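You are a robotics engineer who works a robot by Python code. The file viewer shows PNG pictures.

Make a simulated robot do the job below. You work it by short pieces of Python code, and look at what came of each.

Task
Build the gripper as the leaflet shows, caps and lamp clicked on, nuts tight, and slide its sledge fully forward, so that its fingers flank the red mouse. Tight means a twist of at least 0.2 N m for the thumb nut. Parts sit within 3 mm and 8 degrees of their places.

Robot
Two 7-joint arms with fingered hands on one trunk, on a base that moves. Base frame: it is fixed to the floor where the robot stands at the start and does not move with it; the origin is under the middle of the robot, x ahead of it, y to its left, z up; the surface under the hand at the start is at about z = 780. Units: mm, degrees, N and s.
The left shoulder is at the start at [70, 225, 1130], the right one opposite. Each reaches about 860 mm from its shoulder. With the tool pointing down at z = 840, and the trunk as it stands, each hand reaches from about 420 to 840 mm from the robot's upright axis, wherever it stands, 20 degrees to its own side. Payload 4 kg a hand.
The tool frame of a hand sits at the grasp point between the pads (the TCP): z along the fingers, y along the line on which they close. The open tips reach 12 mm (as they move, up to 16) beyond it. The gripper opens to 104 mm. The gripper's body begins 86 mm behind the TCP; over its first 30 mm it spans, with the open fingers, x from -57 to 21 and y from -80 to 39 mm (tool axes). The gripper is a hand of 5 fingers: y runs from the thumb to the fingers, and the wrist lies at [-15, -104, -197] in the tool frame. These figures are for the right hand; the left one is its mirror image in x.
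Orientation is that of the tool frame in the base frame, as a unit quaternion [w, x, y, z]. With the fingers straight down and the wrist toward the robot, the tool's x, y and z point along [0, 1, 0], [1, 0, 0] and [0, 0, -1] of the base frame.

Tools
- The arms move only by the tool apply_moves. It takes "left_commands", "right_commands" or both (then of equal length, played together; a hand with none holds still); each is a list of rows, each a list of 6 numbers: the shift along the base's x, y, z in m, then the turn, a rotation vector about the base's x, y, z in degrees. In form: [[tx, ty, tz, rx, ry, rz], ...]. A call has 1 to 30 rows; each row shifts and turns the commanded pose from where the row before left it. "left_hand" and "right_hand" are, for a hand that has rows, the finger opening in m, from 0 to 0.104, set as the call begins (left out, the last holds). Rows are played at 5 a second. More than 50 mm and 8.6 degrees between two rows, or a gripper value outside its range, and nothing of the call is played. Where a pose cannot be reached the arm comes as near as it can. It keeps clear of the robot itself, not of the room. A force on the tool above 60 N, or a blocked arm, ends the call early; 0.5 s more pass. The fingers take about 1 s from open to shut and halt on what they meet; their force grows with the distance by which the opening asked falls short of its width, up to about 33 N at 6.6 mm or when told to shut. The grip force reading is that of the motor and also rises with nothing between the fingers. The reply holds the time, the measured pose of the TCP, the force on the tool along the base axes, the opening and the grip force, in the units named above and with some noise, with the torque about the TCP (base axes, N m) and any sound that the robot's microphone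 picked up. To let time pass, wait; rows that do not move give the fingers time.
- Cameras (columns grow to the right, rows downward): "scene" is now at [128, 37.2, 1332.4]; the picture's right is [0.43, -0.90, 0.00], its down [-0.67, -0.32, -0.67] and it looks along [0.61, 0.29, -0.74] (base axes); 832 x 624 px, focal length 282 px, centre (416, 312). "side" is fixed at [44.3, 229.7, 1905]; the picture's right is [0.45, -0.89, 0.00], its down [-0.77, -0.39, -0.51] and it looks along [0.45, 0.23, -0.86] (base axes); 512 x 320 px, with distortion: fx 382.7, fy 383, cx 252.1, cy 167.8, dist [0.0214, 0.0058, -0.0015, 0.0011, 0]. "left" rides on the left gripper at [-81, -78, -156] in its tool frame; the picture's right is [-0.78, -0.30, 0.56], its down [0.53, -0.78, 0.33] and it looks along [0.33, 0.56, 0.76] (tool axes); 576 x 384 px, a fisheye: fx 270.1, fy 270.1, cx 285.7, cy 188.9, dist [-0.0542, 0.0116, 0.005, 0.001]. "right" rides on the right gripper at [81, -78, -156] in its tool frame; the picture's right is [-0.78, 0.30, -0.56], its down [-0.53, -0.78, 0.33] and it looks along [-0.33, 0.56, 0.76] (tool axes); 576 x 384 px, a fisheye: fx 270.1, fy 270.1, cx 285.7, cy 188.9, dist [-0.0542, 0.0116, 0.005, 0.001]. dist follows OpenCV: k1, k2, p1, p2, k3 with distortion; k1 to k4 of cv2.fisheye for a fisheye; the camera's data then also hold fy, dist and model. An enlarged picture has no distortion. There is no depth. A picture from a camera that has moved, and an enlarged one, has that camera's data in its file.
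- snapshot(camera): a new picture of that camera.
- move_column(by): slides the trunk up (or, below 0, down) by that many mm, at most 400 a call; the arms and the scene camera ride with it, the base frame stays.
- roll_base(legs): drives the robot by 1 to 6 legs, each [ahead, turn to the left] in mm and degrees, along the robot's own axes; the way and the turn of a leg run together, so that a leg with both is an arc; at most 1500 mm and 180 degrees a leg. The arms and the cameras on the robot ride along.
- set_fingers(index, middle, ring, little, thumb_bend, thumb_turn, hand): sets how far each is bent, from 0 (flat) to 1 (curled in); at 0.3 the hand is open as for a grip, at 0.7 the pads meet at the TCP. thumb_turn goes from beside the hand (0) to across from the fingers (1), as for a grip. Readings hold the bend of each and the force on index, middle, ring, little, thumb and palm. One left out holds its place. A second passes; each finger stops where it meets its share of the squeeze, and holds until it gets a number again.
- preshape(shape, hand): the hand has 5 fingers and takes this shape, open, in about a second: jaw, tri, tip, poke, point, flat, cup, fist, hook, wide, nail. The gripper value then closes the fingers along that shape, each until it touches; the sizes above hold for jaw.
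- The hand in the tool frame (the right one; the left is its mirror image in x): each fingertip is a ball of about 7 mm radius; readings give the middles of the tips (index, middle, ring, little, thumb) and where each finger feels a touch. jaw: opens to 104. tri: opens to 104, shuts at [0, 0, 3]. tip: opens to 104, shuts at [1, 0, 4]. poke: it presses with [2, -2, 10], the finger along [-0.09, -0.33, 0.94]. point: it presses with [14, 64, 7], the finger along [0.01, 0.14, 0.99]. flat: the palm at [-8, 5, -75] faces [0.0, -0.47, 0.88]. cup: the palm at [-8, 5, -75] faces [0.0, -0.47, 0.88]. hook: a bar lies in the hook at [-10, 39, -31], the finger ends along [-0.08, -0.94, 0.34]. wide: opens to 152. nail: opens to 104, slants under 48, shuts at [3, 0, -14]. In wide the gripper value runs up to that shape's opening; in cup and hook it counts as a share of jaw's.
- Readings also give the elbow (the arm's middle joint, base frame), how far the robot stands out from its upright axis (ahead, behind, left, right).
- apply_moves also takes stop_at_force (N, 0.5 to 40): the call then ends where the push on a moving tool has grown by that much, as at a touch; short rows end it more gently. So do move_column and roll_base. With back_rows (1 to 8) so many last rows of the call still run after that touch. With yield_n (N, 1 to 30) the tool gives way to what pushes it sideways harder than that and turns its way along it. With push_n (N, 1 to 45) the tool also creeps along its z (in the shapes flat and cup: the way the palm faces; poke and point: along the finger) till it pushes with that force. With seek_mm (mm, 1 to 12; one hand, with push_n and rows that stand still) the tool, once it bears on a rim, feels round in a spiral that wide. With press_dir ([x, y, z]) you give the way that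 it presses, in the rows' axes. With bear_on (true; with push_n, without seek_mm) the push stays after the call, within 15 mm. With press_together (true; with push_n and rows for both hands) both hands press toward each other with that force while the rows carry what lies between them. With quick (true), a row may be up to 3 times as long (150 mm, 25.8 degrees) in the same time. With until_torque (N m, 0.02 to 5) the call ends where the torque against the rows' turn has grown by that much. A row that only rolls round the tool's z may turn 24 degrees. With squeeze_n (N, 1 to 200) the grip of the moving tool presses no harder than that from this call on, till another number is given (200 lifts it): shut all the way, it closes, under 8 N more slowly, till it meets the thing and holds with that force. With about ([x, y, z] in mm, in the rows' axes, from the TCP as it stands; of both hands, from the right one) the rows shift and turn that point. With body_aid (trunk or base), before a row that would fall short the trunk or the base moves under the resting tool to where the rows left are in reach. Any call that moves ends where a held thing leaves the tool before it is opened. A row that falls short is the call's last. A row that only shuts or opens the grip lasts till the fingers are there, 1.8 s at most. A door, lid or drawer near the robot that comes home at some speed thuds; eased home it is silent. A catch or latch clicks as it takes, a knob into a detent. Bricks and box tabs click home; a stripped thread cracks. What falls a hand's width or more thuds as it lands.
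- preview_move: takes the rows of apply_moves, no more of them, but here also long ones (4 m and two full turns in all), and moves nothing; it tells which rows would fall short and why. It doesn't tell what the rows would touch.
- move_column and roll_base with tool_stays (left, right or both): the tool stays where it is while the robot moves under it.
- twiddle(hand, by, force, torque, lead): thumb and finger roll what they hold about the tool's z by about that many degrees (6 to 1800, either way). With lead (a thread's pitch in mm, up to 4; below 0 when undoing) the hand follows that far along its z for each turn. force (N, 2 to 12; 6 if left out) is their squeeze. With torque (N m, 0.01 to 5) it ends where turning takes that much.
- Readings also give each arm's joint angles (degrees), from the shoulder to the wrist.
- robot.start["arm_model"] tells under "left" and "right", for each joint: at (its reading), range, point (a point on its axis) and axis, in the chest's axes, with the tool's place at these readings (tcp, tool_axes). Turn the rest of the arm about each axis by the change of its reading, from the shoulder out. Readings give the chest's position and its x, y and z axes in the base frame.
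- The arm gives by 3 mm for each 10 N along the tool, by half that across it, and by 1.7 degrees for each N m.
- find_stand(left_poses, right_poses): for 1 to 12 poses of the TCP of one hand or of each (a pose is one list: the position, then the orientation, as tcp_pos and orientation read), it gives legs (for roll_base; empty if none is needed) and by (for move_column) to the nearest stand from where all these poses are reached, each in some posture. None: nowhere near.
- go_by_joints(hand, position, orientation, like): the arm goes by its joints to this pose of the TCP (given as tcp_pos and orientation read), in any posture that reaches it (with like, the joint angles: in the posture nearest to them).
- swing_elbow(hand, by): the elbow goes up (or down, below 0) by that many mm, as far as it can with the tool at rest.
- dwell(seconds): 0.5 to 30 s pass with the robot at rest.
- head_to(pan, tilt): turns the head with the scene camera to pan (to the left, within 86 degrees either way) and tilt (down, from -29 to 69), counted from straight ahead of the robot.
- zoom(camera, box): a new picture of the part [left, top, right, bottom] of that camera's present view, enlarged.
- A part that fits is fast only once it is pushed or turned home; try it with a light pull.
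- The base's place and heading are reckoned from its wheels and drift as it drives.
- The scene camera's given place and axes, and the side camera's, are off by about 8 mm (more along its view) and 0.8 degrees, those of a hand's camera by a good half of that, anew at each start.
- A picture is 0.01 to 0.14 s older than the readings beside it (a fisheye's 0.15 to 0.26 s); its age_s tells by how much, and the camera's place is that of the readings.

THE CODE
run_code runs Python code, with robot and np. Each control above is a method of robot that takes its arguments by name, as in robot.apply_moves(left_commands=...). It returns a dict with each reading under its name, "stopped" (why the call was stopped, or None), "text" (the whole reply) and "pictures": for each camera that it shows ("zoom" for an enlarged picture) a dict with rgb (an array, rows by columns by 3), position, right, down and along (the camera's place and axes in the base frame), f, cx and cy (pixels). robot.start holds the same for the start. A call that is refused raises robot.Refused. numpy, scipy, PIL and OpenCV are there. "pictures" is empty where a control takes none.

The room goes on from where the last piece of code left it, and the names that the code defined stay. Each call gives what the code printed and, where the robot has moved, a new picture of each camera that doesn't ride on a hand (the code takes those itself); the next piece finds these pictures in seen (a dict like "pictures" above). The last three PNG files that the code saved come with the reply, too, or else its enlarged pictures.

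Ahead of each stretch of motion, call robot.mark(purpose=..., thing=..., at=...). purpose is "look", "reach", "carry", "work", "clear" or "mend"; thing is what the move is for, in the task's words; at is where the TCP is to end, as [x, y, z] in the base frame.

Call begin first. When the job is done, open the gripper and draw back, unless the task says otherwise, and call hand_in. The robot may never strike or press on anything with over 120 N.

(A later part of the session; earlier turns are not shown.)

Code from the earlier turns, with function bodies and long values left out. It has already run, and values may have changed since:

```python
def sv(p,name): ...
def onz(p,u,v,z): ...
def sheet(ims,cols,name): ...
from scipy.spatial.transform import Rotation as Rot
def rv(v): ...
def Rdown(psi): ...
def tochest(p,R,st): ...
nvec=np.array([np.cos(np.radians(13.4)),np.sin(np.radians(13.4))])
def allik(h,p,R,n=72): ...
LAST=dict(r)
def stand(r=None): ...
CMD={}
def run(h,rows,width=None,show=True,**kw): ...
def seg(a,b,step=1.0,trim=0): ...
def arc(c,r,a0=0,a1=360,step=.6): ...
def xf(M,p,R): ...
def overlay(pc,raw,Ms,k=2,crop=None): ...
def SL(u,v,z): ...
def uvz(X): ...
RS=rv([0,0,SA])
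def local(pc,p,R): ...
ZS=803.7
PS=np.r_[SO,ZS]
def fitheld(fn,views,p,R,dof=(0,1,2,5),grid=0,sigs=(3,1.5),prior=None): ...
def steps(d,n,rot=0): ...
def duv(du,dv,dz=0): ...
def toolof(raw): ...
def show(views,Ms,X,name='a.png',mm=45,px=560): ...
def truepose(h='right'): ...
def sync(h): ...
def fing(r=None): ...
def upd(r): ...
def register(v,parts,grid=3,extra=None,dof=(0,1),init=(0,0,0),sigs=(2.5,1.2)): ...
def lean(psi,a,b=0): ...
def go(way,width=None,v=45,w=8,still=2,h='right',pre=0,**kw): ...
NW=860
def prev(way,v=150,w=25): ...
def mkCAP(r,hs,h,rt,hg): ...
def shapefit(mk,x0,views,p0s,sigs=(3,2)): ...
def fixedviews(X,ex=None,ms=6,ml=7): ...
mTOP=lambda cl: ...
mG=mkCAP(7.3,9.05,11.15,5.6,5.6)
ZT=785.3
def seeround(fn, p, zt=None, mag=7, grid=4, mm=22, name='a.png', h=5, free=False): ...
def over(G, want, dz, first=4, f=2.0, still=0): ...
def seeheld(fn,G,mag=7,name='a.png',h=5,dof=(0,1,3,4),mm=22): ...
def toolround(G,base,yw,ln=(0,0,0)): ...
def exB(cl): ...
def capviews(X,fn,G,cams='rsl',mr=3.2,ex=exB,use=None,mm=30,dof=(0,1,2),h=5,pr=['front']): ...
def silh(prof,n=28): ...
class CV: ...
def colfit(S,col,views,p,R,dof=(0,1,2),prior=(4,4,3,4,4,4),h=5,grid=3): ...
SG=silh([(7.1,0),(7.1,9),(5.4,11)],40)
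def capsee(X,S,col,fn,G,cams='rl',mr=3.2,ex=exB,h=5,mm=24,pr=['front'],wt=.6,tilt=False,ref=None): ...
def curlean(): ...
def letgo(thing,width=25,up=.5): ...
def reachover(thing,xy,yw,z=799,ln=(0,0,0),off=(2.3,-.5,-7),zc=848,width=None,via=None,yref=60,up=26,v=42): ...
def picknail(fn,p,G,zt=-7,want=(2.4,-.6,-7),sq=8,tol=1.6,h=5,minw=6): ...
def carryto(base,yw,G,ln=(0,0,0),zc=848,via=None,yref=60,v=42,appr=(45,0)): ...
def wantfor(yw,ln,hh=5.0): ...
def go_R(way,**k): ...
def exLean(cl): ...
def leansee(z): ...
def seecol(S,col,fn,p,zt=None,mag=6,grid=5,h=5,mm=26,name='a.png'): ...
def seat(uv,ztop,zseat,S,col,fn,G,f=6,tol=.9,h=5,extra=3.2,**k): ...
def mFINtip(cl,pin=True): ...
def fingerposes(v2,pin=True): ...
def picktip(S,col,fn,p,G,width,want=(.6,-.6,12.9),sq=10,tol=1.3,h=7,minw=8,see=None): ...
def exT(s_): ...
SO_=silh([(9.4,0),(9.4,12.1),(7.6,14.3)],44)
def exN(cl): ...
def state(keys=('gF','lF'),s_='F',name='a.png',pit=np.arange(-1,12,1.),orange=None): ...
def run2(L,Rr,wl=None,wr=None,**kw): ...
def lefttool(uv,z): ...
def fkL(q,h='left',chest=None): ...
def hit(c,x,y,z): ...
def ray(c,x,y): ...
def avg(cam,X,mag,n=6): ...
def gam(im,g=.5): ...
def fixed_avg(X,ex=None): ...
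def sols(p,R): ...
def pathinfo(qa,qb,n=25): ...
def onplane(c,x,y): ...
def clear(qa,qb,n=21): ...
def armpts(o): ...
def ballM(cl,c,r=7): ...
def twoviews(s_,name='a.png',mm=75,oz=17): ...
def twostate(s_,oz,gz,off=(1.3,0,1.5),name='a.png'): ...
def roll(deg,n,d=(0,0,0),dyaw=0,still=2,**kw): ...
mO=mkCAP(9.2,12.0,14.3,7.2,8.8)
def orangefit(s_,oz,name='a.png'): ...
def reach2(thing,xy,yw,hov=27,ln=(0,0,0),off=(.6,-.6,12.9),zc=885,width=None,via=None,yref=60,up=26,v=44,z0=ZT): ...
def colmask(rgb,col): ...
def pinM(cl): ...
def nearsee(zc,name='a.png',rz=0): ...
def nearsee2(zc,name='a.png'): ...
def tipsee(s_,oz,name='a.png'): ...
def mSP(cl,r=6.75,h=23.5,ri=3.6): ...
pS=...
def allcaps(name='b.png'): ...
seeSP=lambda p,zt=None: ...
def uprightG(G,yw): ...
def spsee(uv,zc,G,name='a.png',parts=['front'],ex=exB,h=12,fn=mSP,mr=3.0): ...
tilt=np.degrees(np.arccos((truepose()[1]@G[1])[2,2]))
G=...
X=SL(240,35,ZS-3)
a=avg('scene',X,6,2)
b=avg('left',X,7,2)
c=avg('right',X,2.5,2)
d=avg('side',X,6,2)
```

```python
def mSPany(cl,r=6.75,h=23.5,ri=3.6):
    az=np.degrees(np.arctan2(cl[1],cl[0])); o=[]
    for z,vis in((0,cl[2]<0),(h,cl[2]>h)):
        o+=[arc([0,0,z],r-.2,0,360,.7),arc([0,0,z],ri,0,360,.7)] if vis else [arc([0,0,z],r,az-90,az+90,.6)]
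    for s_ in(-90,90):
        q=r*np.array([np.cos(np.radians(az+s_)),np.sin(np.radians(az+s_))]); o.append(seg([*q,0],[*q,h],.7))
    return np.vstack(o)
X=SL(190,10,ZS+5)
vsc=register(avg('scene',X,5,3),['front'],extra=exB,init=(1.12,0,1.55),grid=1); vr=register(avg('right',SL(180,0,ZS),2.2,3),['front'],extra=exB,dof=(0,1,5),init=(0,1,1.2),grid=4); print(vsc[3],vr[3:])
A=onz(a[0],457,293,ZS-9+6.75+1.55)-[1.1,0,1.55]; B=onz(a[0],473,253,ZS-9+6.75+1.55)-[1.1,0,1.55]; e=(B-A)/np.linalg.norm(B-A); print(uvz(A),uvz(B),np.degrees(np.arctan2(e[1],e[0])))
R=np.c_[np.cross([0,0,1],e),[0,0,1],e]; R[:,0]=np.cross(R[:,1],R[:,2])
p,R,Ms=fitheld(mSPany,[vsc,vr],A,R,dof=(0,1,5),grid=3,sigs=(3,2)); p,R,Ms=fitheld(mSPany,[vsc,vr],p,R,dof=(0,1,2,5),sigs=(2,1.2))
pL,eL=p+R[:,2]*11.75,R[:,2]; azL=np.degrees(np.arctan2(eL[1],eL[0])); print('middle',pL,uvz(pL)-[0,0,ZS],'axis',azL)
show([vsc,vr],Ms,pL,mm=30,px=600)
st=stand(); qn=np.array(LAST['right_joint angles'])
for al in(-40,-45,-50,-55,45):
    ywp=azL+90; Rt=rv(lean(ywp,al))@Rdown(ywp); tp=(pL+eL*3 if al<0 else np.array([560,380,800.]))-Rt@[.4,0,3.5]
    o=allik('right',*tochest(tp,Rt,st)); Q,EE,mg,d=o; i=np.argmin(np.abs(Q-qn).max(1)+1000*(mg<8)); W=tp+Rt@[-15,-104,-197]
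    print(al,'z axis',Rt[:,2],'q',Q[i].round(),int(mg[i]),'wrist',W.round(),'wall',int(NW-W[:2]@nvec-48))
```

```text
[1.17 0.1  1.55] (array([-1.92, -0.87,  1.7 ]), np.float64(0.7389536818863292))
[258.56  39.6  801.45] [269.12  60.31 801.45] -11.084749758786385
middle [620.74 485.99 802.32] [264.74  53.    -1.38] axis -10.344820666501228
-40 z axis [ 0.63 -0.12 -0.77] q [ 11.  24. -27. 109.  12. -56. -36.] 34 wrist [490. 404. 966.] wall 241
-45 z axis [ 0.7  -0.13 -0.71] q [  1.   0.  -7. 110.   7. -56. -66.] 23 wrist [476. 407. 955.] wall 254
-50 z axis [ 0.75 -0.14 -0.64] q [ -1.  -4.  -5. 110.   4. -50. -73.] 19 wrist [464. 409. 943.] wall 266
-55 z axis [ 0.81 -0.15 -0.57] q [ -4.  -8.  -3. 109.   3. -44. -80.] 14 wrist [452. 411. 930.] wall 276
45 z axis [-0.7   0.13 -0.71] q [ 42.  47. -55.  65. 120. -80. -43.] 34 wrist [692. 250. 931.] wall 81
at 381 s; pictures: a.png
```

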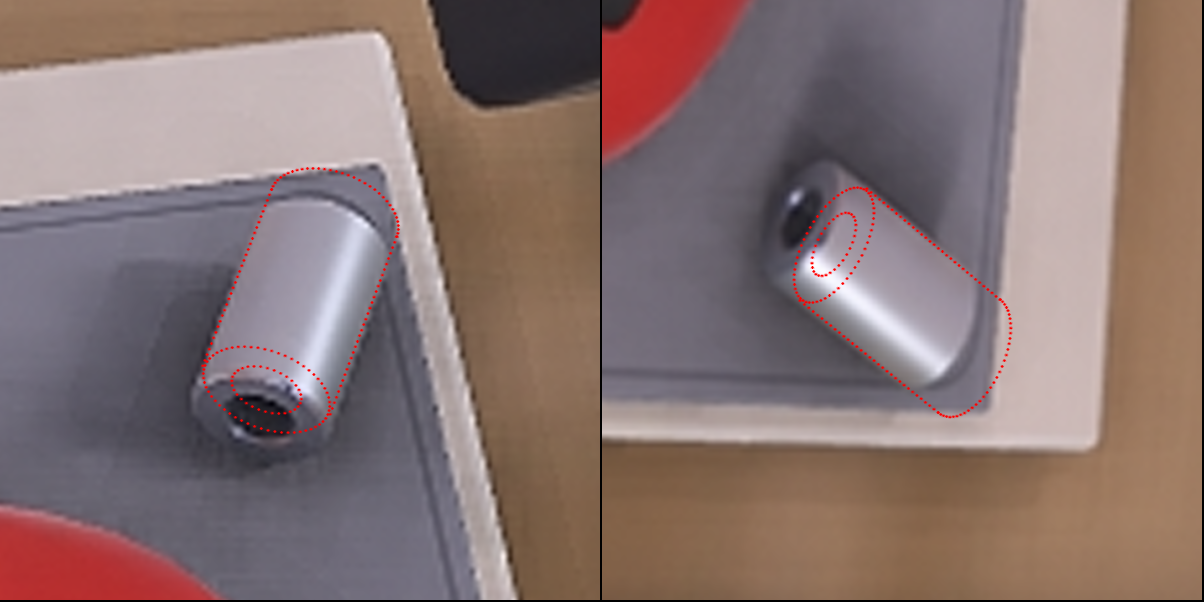

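```python
p,R,Ms=fitheld(mSPany,[vsc,vr],p-eL*3.7,R,dof=(0,1,2,5),sigs=(1.3,1.0))
pL,eL=p+R[:,2]*11.75,R[:,2]; azL=np.degrees(np.arctan2(eL[1],eL[0])); print('middle',pL,uvz(pL)-[0,0,ZS],'axis',azL); show([vsc,vr],Ms,pL,mm=30,px=500)
ywp=azL+90; p0=CMD['right'][0]; y0,l0=curlean()
for al in(45,50,55):
    ln=lean(ywp,al); Rt=rv(ln)@Rdown(ywp); tp=pL+eL*2.5+[0,0,1.7]-Rt@[.4,0,3.5]
    Q,EE,mg,d=allik('right',*tochest(tp,Rt,st)); i=np.argmin(np.abs(Q-qn).max(1)+1000*(mg<8)); W=tp+Rt@[-15,-104,-197]
    print(al,'q',Q[i].round(),int(mg[i]),'wrist',W.round(),'wall',int(NW-W[:2]@nvec-48),'low points',[(tp+Rt@np.array(x)).round() for x in([-58,41,-50],[-58,-68,-110],[-58,41,-110],[-36,-8,-62])])
    ys=ywp-20; l2=lean(ys,al-90); R2=rv(l2)@Rdown(ys); t2=np.array([585,395,ZT+14.3])-R2@[.4,0,3.5]
    prev([(p0+[30,-25,0],(y0+ywp)/2,ln*.45),(tp+[0,0,30],ywp,ln),(tp,ywp,ln),(tp+[0,0,35],ywp,ln*.9),((tp+t2)/2+[0,0,45],(ywp+ys)/2,(ln+l2)/2),(t2+[0,0,20],ys,l2),(t2,ys,l2)],v=60,w=10)
```

```text
middle [622.27 487.05 795.78] [264.14  54.77  -7.92] axis -9.668833105628144
45 q [  67.   23. -101.   26.  154.  -81.  -58.] 9 wrist [758. 358. 928.] wall -8 low points [array([710., 514., 794.]), array([733., 399., 836.]), array([751., 507., 836.]), array([694., 467., 818.])]
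16 wall -1 every row is in reach
right fingertips at the last pose, as now bent (base frame): [[588.0, 399.0, 800.0], [553.0, 409.0, 849.0], [558.0, 404.0, 867.0], [561.0, 401.0, 878.0], [583.0, 390.0, 802.0]]
Traceback (most recent call last):
  File "code241", line 6, in <module>
    Q,EE,mg,d=allik('right',*tochest(tp,Rt,st)); i=np.argmin(np.abs(Q-qn).max(1)+1000*(mg<8)); W=tp+Rt@[-15,-104,-197]
    ^^^^^^^^^
TypeError: cannot unpack non-iterable NoneType object
at 381 s; pictures: scene, side, a.png
```

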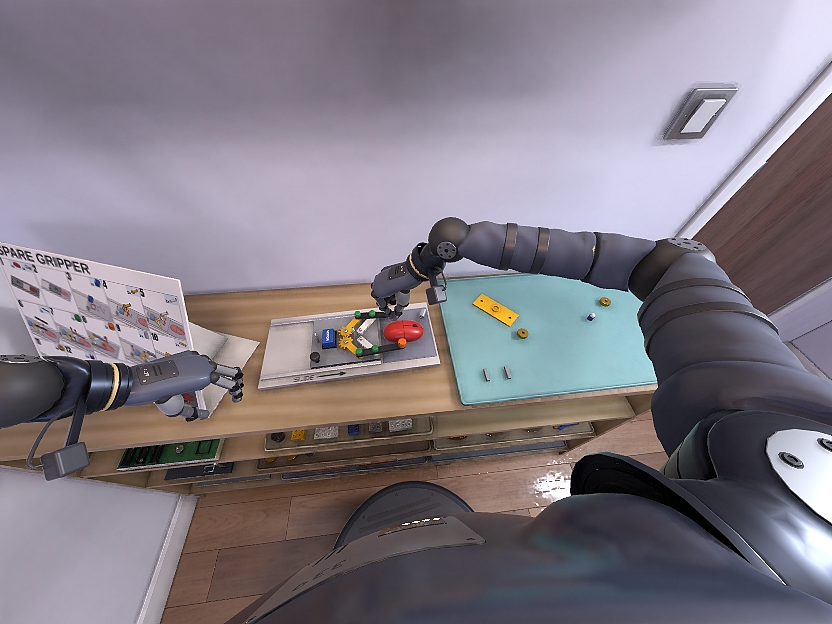

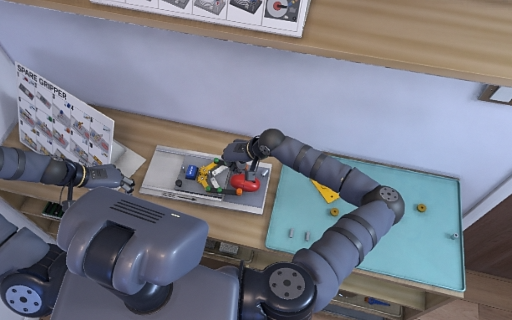

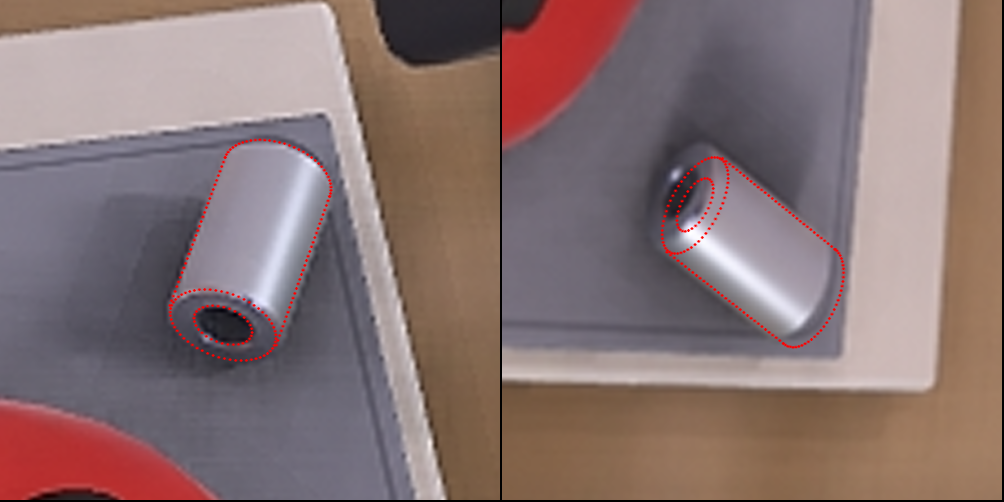

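```python
vl=register(avg('left',SL(190,20,ZS+5),5,3),['front'],extra=exB,init=(-.6,.6,3.75),grid=2)
pA=SL(258.3,39.2,ZS-2.3); R=np.c_[np.cross([0,0,1],eL),[0,0,1],eL]; R[:,0]=np.cross(R[:,1],R[:,2])
p,R,Ms=fitheld(mSPany,[vsc,vr],pA,R,dof=(0,1,5),sigs=(1.3,1.0)); print('z fixed',uvz(p+R[:,2]*11.75)-[0,0,ZS])
p,R,Ms=fitheld(mSPany,[vsc,vr,vl],p,R,dof=(0,1,2,5),sigs=(1.3,1.0),prior=(3,3,2,3))
pL,eL=p+R[:,2]*11.75,R[:,2]; RLs=R; azL=np.degrees(np.arctan2(eL[1],eL[0])); print('middle',pL,uvz(pL)-[0,0,ZS],'axis',azL); show([vsc,vr,vl],Ms,pL,mm=30,px=500)
ywp=azL+90; al=-48; lnp=lean(ywp,al); Rp=rv(lnp)@Rdown(ywp); tpk=pL+[0,0,1.7]-Rp@[.4,0,3.5]
for ys in (ywp,ywp-20):
    l2=lean(ys,al+90); R2=rv(l2)@Rdown(ys); t2=np.array([545,375,ZT+12])-R2@[.4,0,3.5]
    prev([(p0+[40,-35,-5],(y0+ywp)/2,lnp*.55),(tpk+[0,0,28],ywp,lnp),(tpk,ywp,lnp),(tpk+[0,0,30],ywp,lnp*.9),((tpk+t2)/2+[0,0,45],(ywp+ys)/2,(lnp+l2)/2),(t2+[0,0,20],ys,l2),(t2,ys,l2)],v=60,w=10)
```

```text
z fixed [263.37  50.68  -2.3 ]
middle [617.56 486.63 801.9 ] [263.25  50.13  -1.8 ] axis -9.294874135887751
16 wall 101 every row is in reach
right fingertips at the last pose, as now bent (base frame): [[546.0, 379.0, 799.0], [591.0, 363.0, 837.0], [609.0, 359.0, 832.0], [620.0, 356.0, 828.0], [546.0, 369.0, 799.0]]
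16 wall 125 every row is in reach
right fingertips at the last pose, as now bent (base frame): [[547.0, 379.0, 799.0], [584.0, 349.0, 837.0], [599.0, 338.0, 832.0], [609.0, 332.0, 828.0], [544.0, 369.0, 799.0]]
at 381 s; pictures: scene, side, a.png
```

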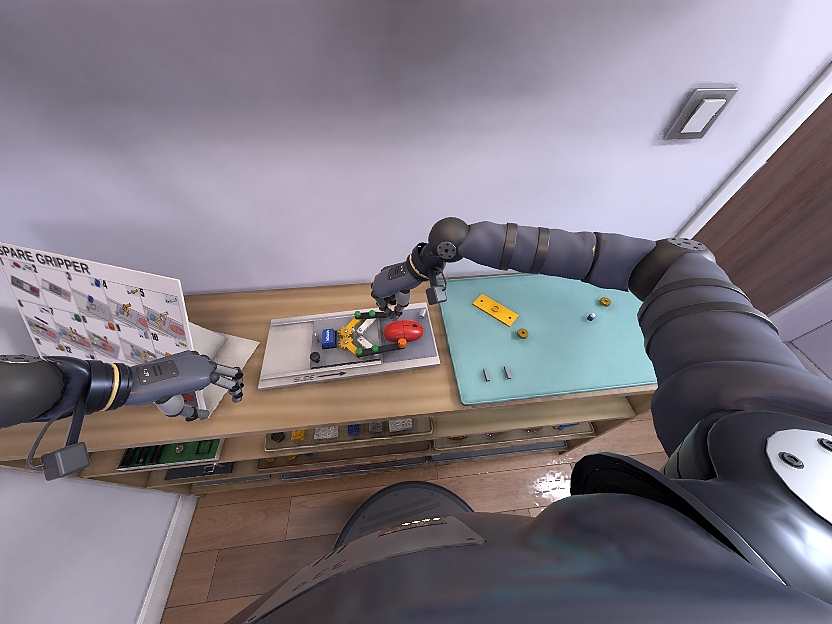

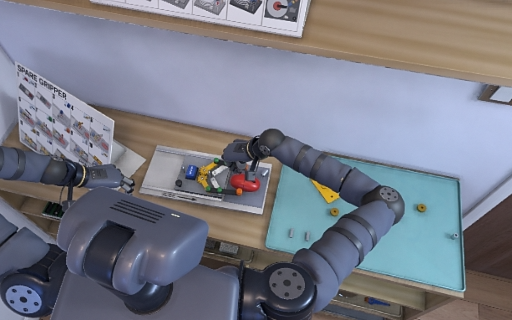

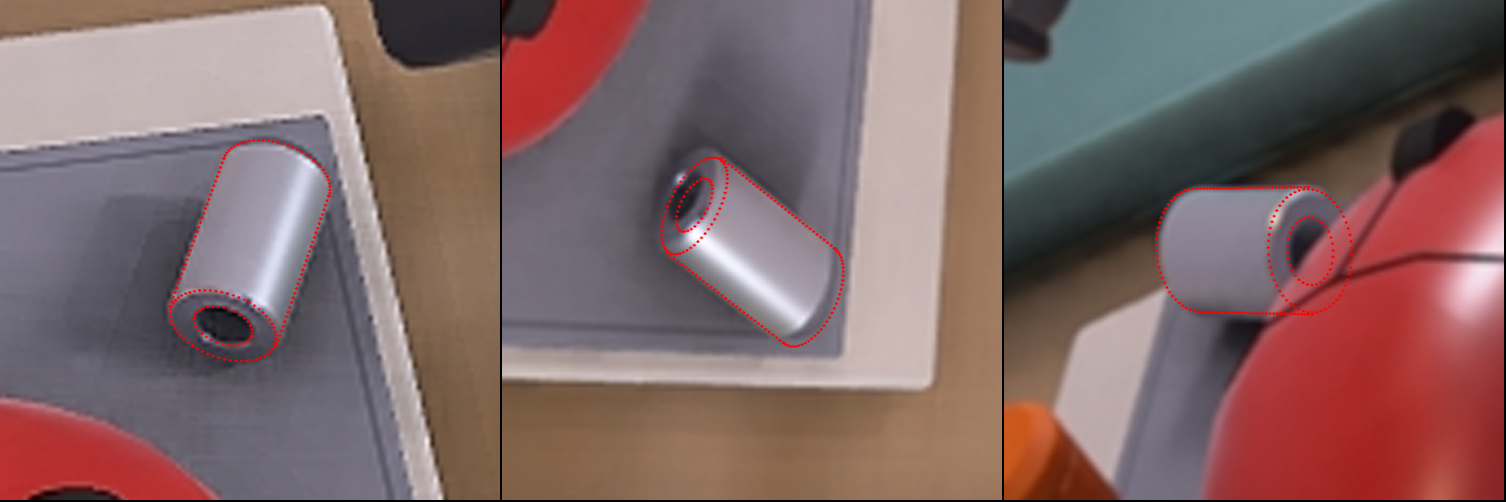

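```python
robot.mark(purpose='mend',thing='fallen metal spacer, to stand it up again',at=[float(x) for x in tpk])
r=go([(p0+[45,-38,-8],(y0+ywp)/2,lnp*.55),(tpk+[-6,0,36],ywp,lnp*.96),(tpk+[0,0,20],ywp,lnp)],width=27,v=30,w=7.5,still=3); fing()
def lyingsee(p,R,name='a.png',extra=True):
    mid=p+R[:,2]*11.75; a=avg('right',mid,4.5,2); tq,tR=toolof(a[1])
    p,R,Ms=fitheld(mSPany,[a],p,R,dof=(0,1),grid=4,sigs=(4,2.5)); p,R,Ms=fitheld(mSPany,[a],p,R,dof=(0,1,5),sigs=(2,1.5))
    mid=p+R[:,2]*11.75; T=np.array(LAST['right_fingertips'])[[0,4]]; W=tq+T@tR.T; yw_=np.degrees(np.arctan2(tR[1,1],tR[0,1])); B=Rdown(yw_)
    print('middle - pinch centre (x toward me, y, down)',B.T@(mid-W.mean(0)),'axis err',np.degrees(np.arcsin(R[:,2]@B[:,1])))
    vs=[a,register(avg('left',SL(190,20,ZS+5),5,2),['front'],extra=exB,init=(-.6,.6,3.75),grid=2),register(avg('scene',SL(190,10,ZS+5),5,2),['front'],extra=exB,init=(1.12,0,1.55),grid=1)]
    sheet([gam(v[1]['rgb'],.8)[:624,-640:] for v in vs[1:]]+[overlay(a[0],a[1],[Ms[0]],k=1)],3,name); return p,R,mid,W
pq,Rq,mid,W=lyingsee(pL-eL*11.75+[0,0,1.7],RLs)
```

```text
rows 11 wall 131
t=383.5 stop=None p=[616.8 489.  826.6] yaw=80.60 tilt=[ -7.79 -47.19] F=[-0.3, -0.4, -0.5] T=[0.01, -0.04, -0.02] w=25.8 g=0.1 ff=[0.0, 0.1, 0.1, 0.0, 0.0, 0.0]
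   q=[53.6, 48.0, -89.0, 113.7, -3.0, -54.2, 21.9] chest z=1192.9
   >> right joints allow a turn about the tool's z of: [180.0, -230.0]
   cmd-meas [-1.54 -2.   -0.36]
   tips [[0.0, 19.7, 4.2], [-8.5, -3.7, -46.4], [-25.2, -7.9, -55.3], [-37.0, -7.8, -62.3], [-0.2, -22.2, 2.9]] 
   touch None [0.0, 0.1, 0.1, 0.0, 0.0, 0.0] [0.59, 0.93, 0.95, 0.97, 0.6, 1.0]
middle - pinch centre (x toward me, y, down) [ 0.66  0.81 21.42] axis err 0.12291574479533787
at 383 s; pictures: scene, side, a.png
```

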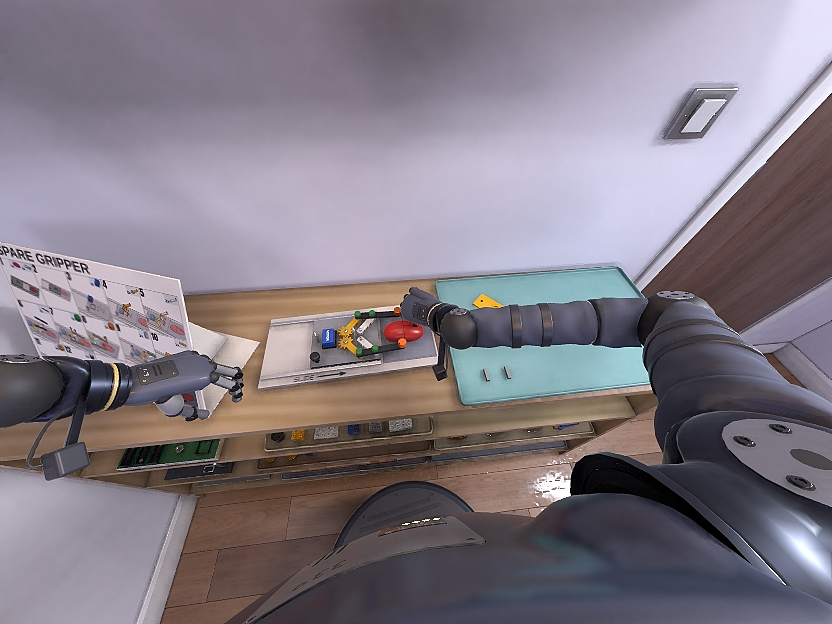

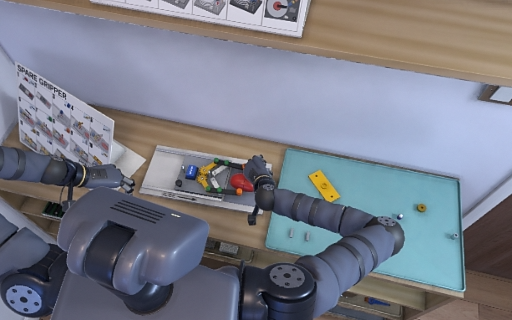

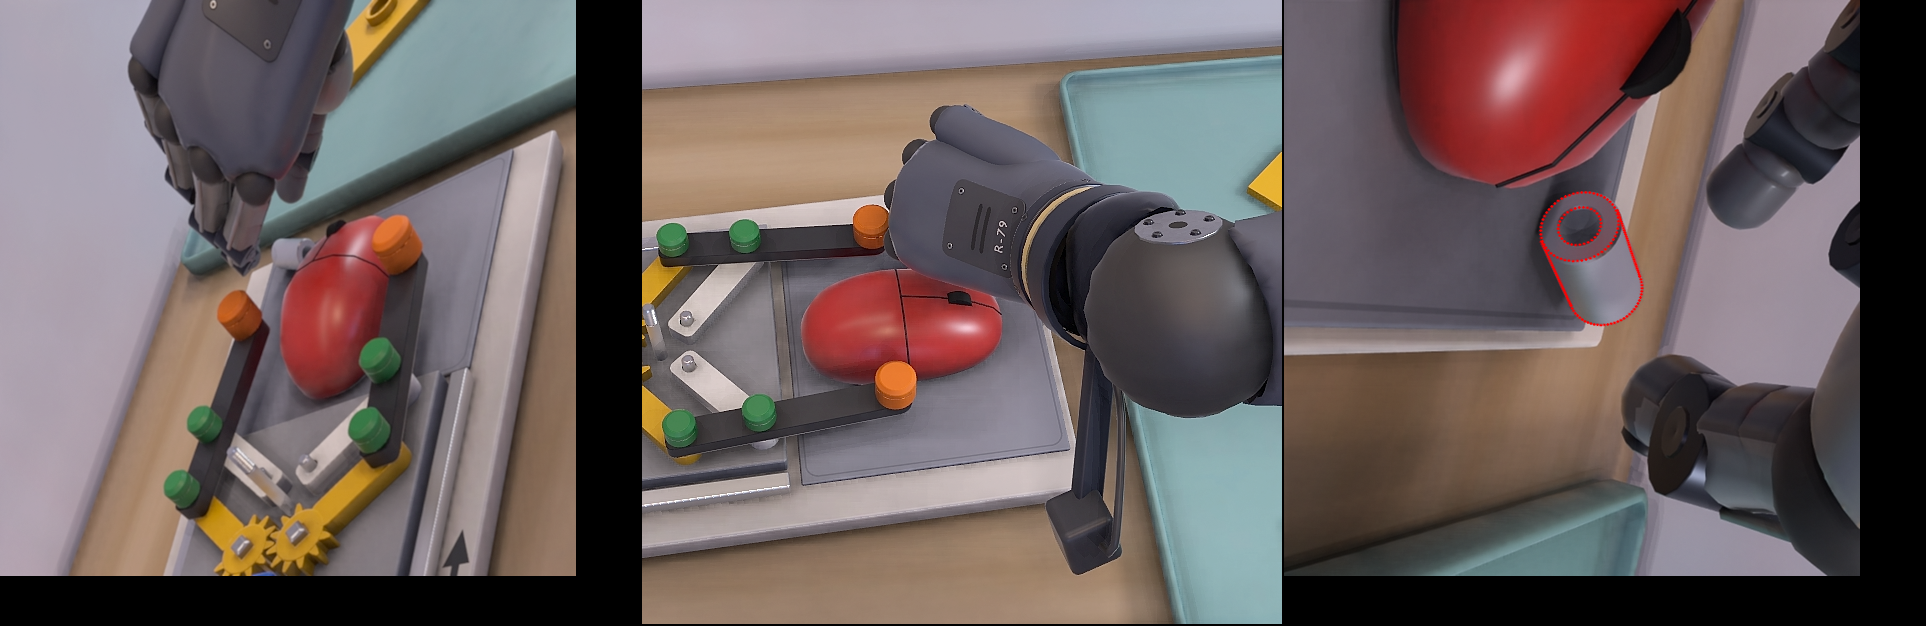

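```python
B=Rdown(ywp)
r=run('right',steps(B@[0,.3,13],2)+steps([0,0,-10],5)+[[0]*6],stop_at_force=1.8); fing()
pq,Rq,mid,W=lyingsee(pq,Rq); print(W)
```

```text
t=385.7 stop=stopped in row 8 (right hand): the force on the tool changed by as much as was asked; the commanded pose now lies on the row's line, as far along as the tool got p=[616.7 487.8 806.9] yaw=80.55 tilt=[ -7.7 -47.3] F=[0.8, -0.5, 1.4] T=[0.04, -0.04, -0.03] w=27.7 g=0.1 ff=[1.7, 0.1, 0.1, 0.0, 0.0, 0.0]
   q=[51.0, 47.2, -88.9, 111.0, -6.2, -52.4, 23.4] chest z=1193.0
   >> right joints allow a turn about the tool's z of: [170.0, -230.0]
   >> stopped in row 8 (right hand): the force on the tool changed by as much as was asked; the commanded pose now lies on the row's line, as far along as the tool got
   cmd-meas [-2.27  1.87 -0.37]
   tips [[0.0, 19.7, 4.2], [-8.5, -3.7, -46.4], [-25.2, -7.9, -55.3], [-37.0, -7.8, -62.3], [-0.2, -22.2, 2.9]] 
   touch [[3.3, 22.0, 11.8], None, None, None, None] [1.7, 0.1, 0.1, 0.0, 0.0, 0.0] [0.59, 0.93, 0.95, 0.97, 0.59, 1.0]
middle - pinch centre (x toward me, y, down) [0.84 1.97 0.63] axis err -0.0341897893188625
[[620.75 508.6  803.78]
 [613.05 467.41 804.67]]
at 386 s; pictures: scene, side, a.png
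```

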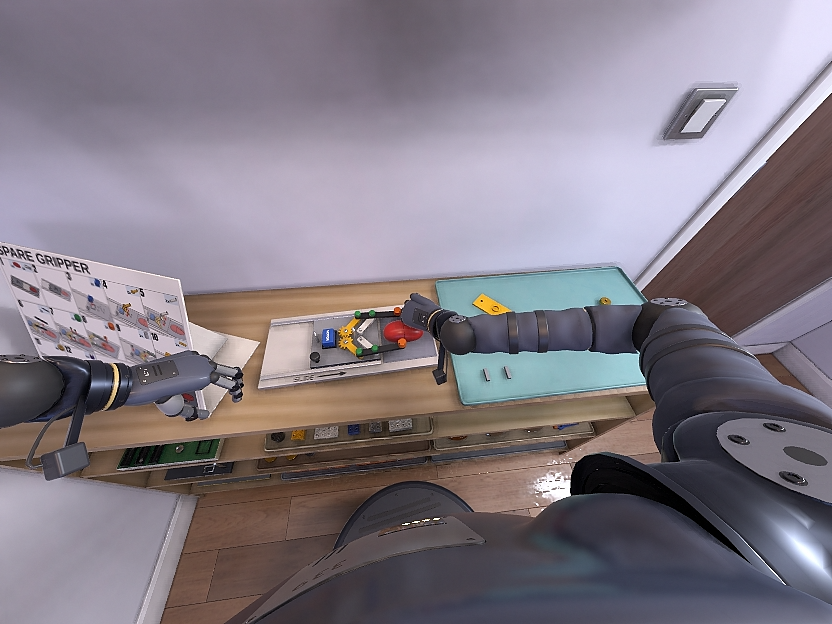

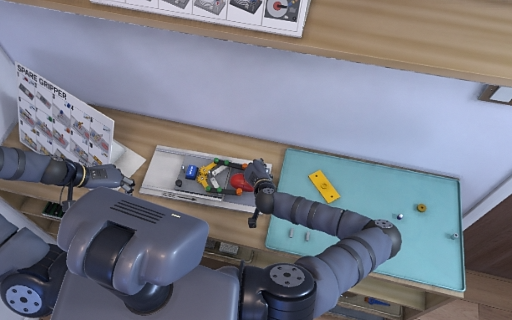

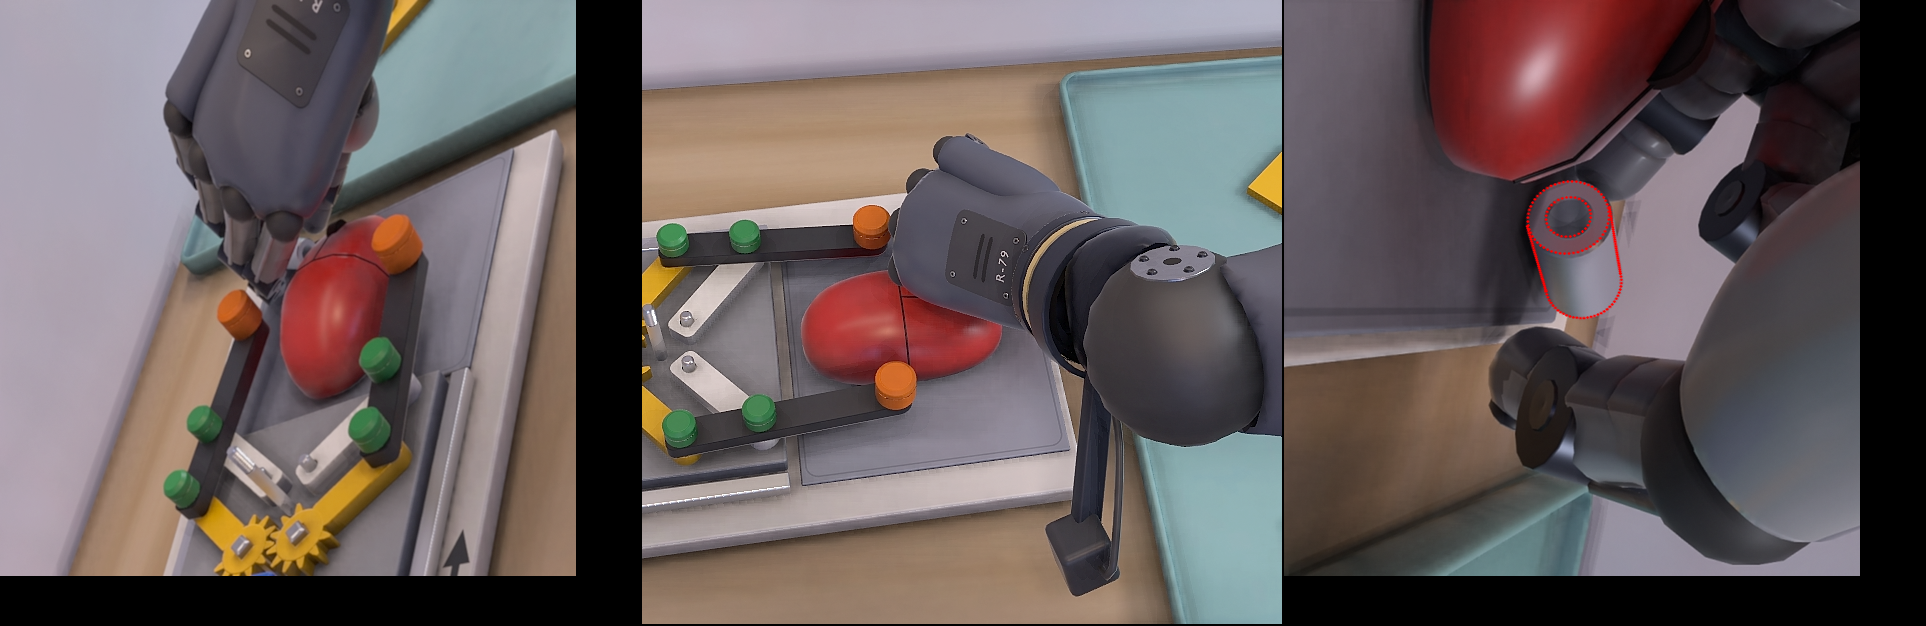

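```python
d=B@[0,1.0,.5]; rows=[[float(x) for x in np.r_[d/1000,lean(ywp,0,-2)]]]+[[0]*6]*4
r=run('right',rows,width=0,squeeze_n=8); fing()
pq,Rq,mid,W=lyingsee(pq,Rq); print(W,mid)
```

```text
t=387.2 stop=None p=[616.  488.4 807.6] yaw=80.76 tilt=[ -5.74 -47.61] F=[0.0, -1.0, 3.6] T=[0.07, -0.01, 0.01] w=9.2 g=7.9 ff=[9.6, 0.0, 0.0, 0.0, 6.0, 0.0]
   q=[49.9, 47.6, -88.1, 110.9, -8.5, -51.0, 25.3] chest z=1192.8
   >> right joints allow a turn about the tool's z of: [170.0, -230.0]
   cmd-meas [-1.4   2.26 -1.57]
   tips [[0.7, 11.0, 4.1], [-7.6, -4.0, -51.0], [-24.5, -6.6, -59.5], [-35.5, -7.6, -65.5], [0.0, -12.7, 3.3]] 
   touch [[1.8, 9.3, 6.4], None, None, None, [0.6, -7.3, 3.4]] [9.6, 0.0, 0.0, 0.0, 6.0, 0.0] [0.66, 0.96, 0.98, 0.99, 0.66, 1.0]
middle - pinch centre (x toward me, y, down) [ 2.94 -0.33 -0.2 ] axis err 1.3197645700612815
[[619.89 499.52 803.29]
 [615.92 476.13 803.51]] [614.95 487.97 803.6 ]
at 387 s; pictures: scene, side, a.png
```

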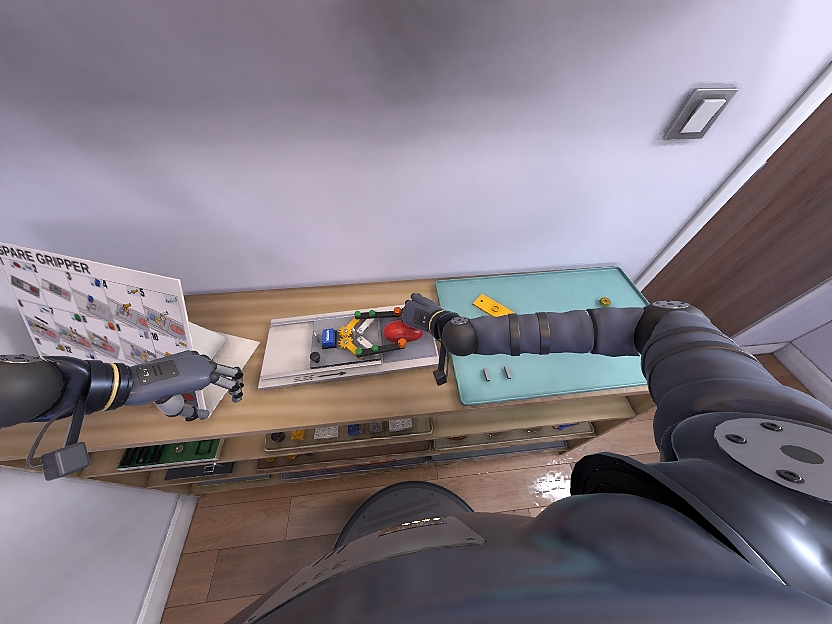

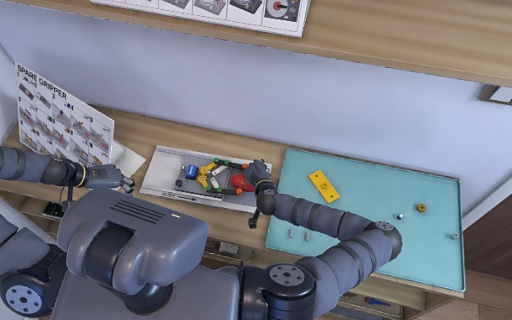

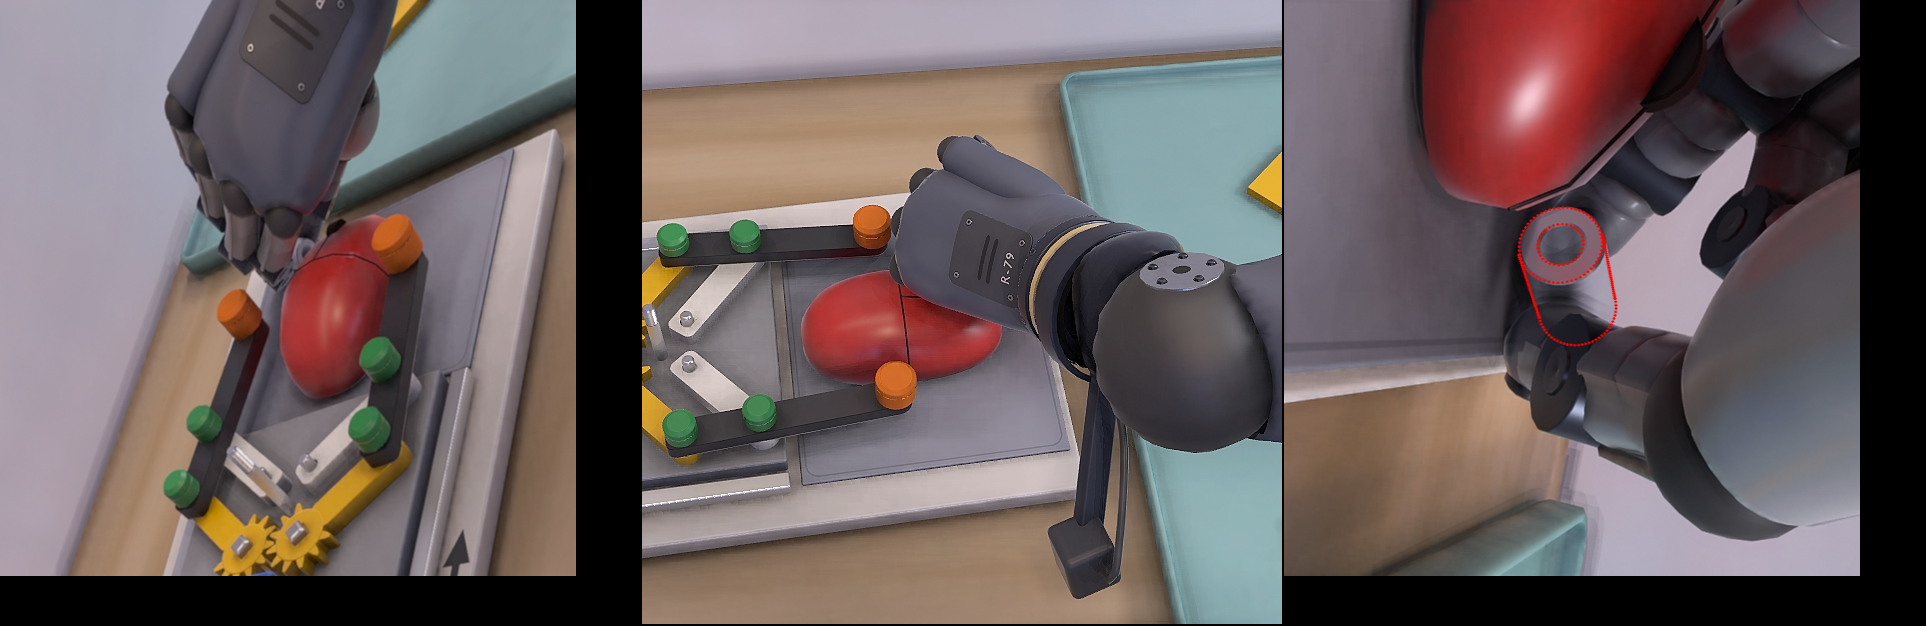

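```python
tq,tR=truepose(); eT=tR.T@np.array([np.cos(np.radians(azL)),np.sin(np.radians(azL)),0]); midT=np.array([.9,-.8,4.2]); print('axis in tool',eT)
ys=ywp-20; a2=np.degrees(np.arctan2(-eT[0],eT[2])); 
best=min(((np.linalg.norm(rv(lean(ys,a))@Rdown(ys)@eT-[0,0,-1]),a) for a in np.arange(30,55,.25))); a2=best[1]; l2=lean(ys,a2); R2=rv(l2)@Rdown(ys); print(best)
t2=np.array([545,375,ZT+11.75])-R2@midT; p0=CMD['right'][0]; y0,l0=curlean()
r=go([(p0+[0,-3,16],y0,l0),(p0+[-14,-52,30],y0-3,l0*.8),(t2+[14,8,36],ys+8,l2*.15),(t2+[2,0,22],ys,l2*.8),(t2+[0,0,8],ys,l2)],v=30,w=8,still=2); fing()
def standsee(name='a.png'):
    tq,tR=truepose(); up=-tR@eT; X=tq+tR@midT; R=Rot.align_vectors([up],[[0,0,1]])[0].as_matrix(); p=X-up*11.75
    vs=[avg('right',X,6,2),avg('scene',X,6,2),avg('left',X,7,2)]
    p,R,Ms=fitheld(mSPany,vs[:1],p,R,dof=(0,1),grid=3,sigs=(3,2)); p,R,Ms=fitheld(mSPany,vs[:1],p,R,dof=(0,1,3,4),sigs=(2,1.5),prior=(3,3,6,6)); print('base',p,'axis',R[:,2],'mid in tool',tR.T@(p+R[:,2]*11.75-tq))
    show([(v[0],dict(v[1],rgb=gam(v[1]['rgb'],.75))) for v in vs],[xf(mSPany(local(v[0],p,R)),p,R) for v in vs],X,mm=32,px=620,name=name); return p,R
if r and not r['stopped']: pq,Rq=standsee()
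```

```text
axis in tool [-0.67  0.    0.74]
(np.float64(0.0020394002135345228), np.float64(42.25))
rows 16 wall 126
t=390.6 stop=None p=[551.  370.7 806.5] yaw=61.00 tilt=[20.34 37.  ] F=[-0.1, 0.0, -0.5] T=[0.0, 0.01, 0.0] w=9.6 g=3.7 ff=[3.5, 0.0, 0.0, 0.0, 3.4, 0.0]
   q=[53.0, 64.5, -84.4, 84.5, 141.6, -48.0, -42.0] chest z=1193.1
   >> right joints allow a turn about the tool's z of: [210.0, -80.0]
   cmd-meas [-2.56  3.29  1.05]
   tips [[1.8, 12.3, 4.0], [-8.4, -3.4, -54.8], [-24.4, -6.3, -61.6], [-37.1, -6.7, -68.1], [0.0, -12.7, 3.3]] 
   touch [[1.6, 7.4, 3.8], None, None, None, [1.2, -6.9, 3.2]] [3.5, 0.0, 0.0, 0.0, 3.4, 0.0] [0.65, 0.98, 1.0, 1.0, 0.66, 1.0]
base [547.05 372.8  793.  ] axis [-0.    0.02  1.  ] mid in tool [ 0.99 -0.1   4.28]
at 391 s; pictures: scene, side, a.png
```

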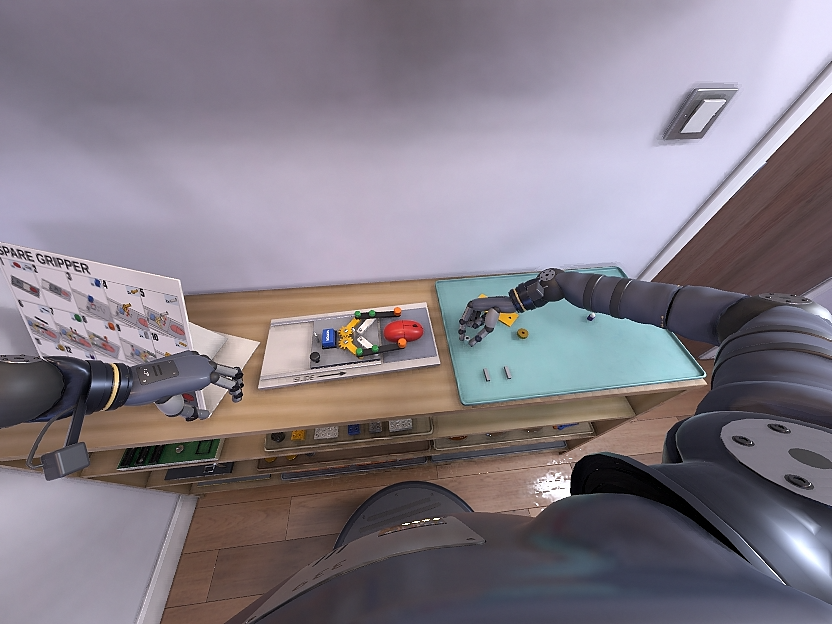

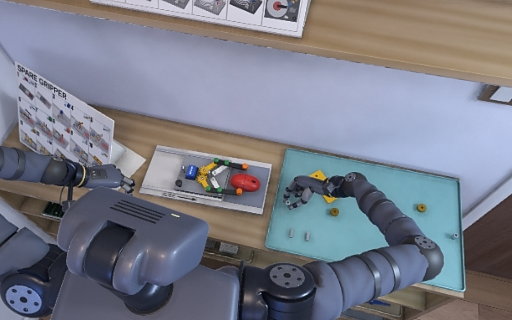

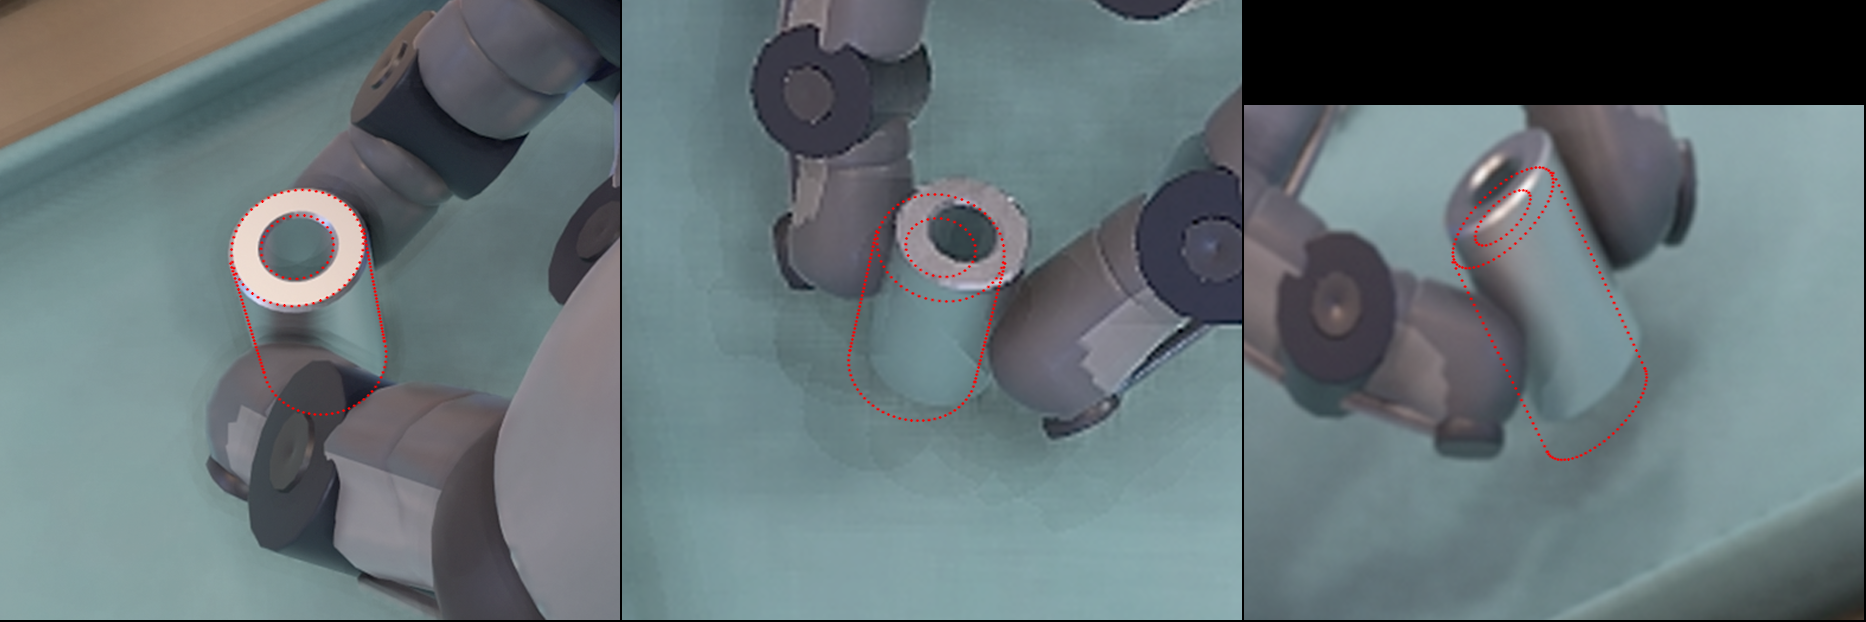

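```python
tq,tR=truepose(); GS=(tR.T@(pq-tq),tR.T@Rq); print(GS[0])
sync('right'); p0=CMD['right'][0]; y0,l0=curlean()
tg=SL(88,0,ZS+1.7+42+7)-CMD['right'][1]@GS[0]
robot.mark(purpose='carry',thing='first metal spacer',at=[float(x) for x in tg-[0,0,25]])
r=go([(p0+[-2,16,34],y0,l0),(np.r_[(p0[:2]*.6+tg[:2]*.4),tg[2]+2],y0,l0),(tg+duv(35,0,8),y0,l0),(tg,y0,l0)],v=32,w=6,still=3); fing()
if r and not r['stopped']: c,R2,vs=spsee((88,0),49,GS,fn=mSPany)
```

```text
[-7.01 -0.31 12.89]
rows 14 wall 87
t=393.5 stop=None p=[525.  639.  868.2] yaw=60.52 tilt=[20.98 36.9 ] F=[0.2, 0.5, 0.5] T=[-0.02, 0.04, 0.0] w=9.2 g=2.7 ff=[3.2, 0.0, 0.0, 0.0, 3.2, 0.0]
   q=[71.8, 34.2, -96.4, 84.6, 122.6, -29.5, -2.2] chest z=1192.7
   >> right joints allow a turn about the tool's z of: [160.0, -80.0]
   cmd-meas [-0.6   0.97  0.46]
   tips [[1.8, 12.3, 4.0], [-8.4, -3.4, -54.8], [-24.4, -6.3, -61.6], [-37.1, -6.7, -68.1], [0.0, -12.7, 3.3]] 
   touch [[1.0, 7.6, 4.0], None, None, None, [0.8, -6.8, 3.8]] [3.2, 0.0, 0.0, 0.0, 3.2, 0.0] [0.65, 0.98, 1.0, 1.0, 0.66, 1.0]
reg [(array([-1.8 ,  0.11,  2.7 ]), 0.68), (array([1.04, 0.08, 1.55]), 0.0), (array([-0.75,  0.61,  3.75]), 0.0)]
pred [88.11 -1.15 46.94] [-0.02  0.01  1.  ]
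fit3 [89.54 -1.8  49.08]
fit5 [88.93 -1.23 49.05] [ 0.01 -0.02  1.  ]
at 394 s; pictures: scene, side, a.png
```

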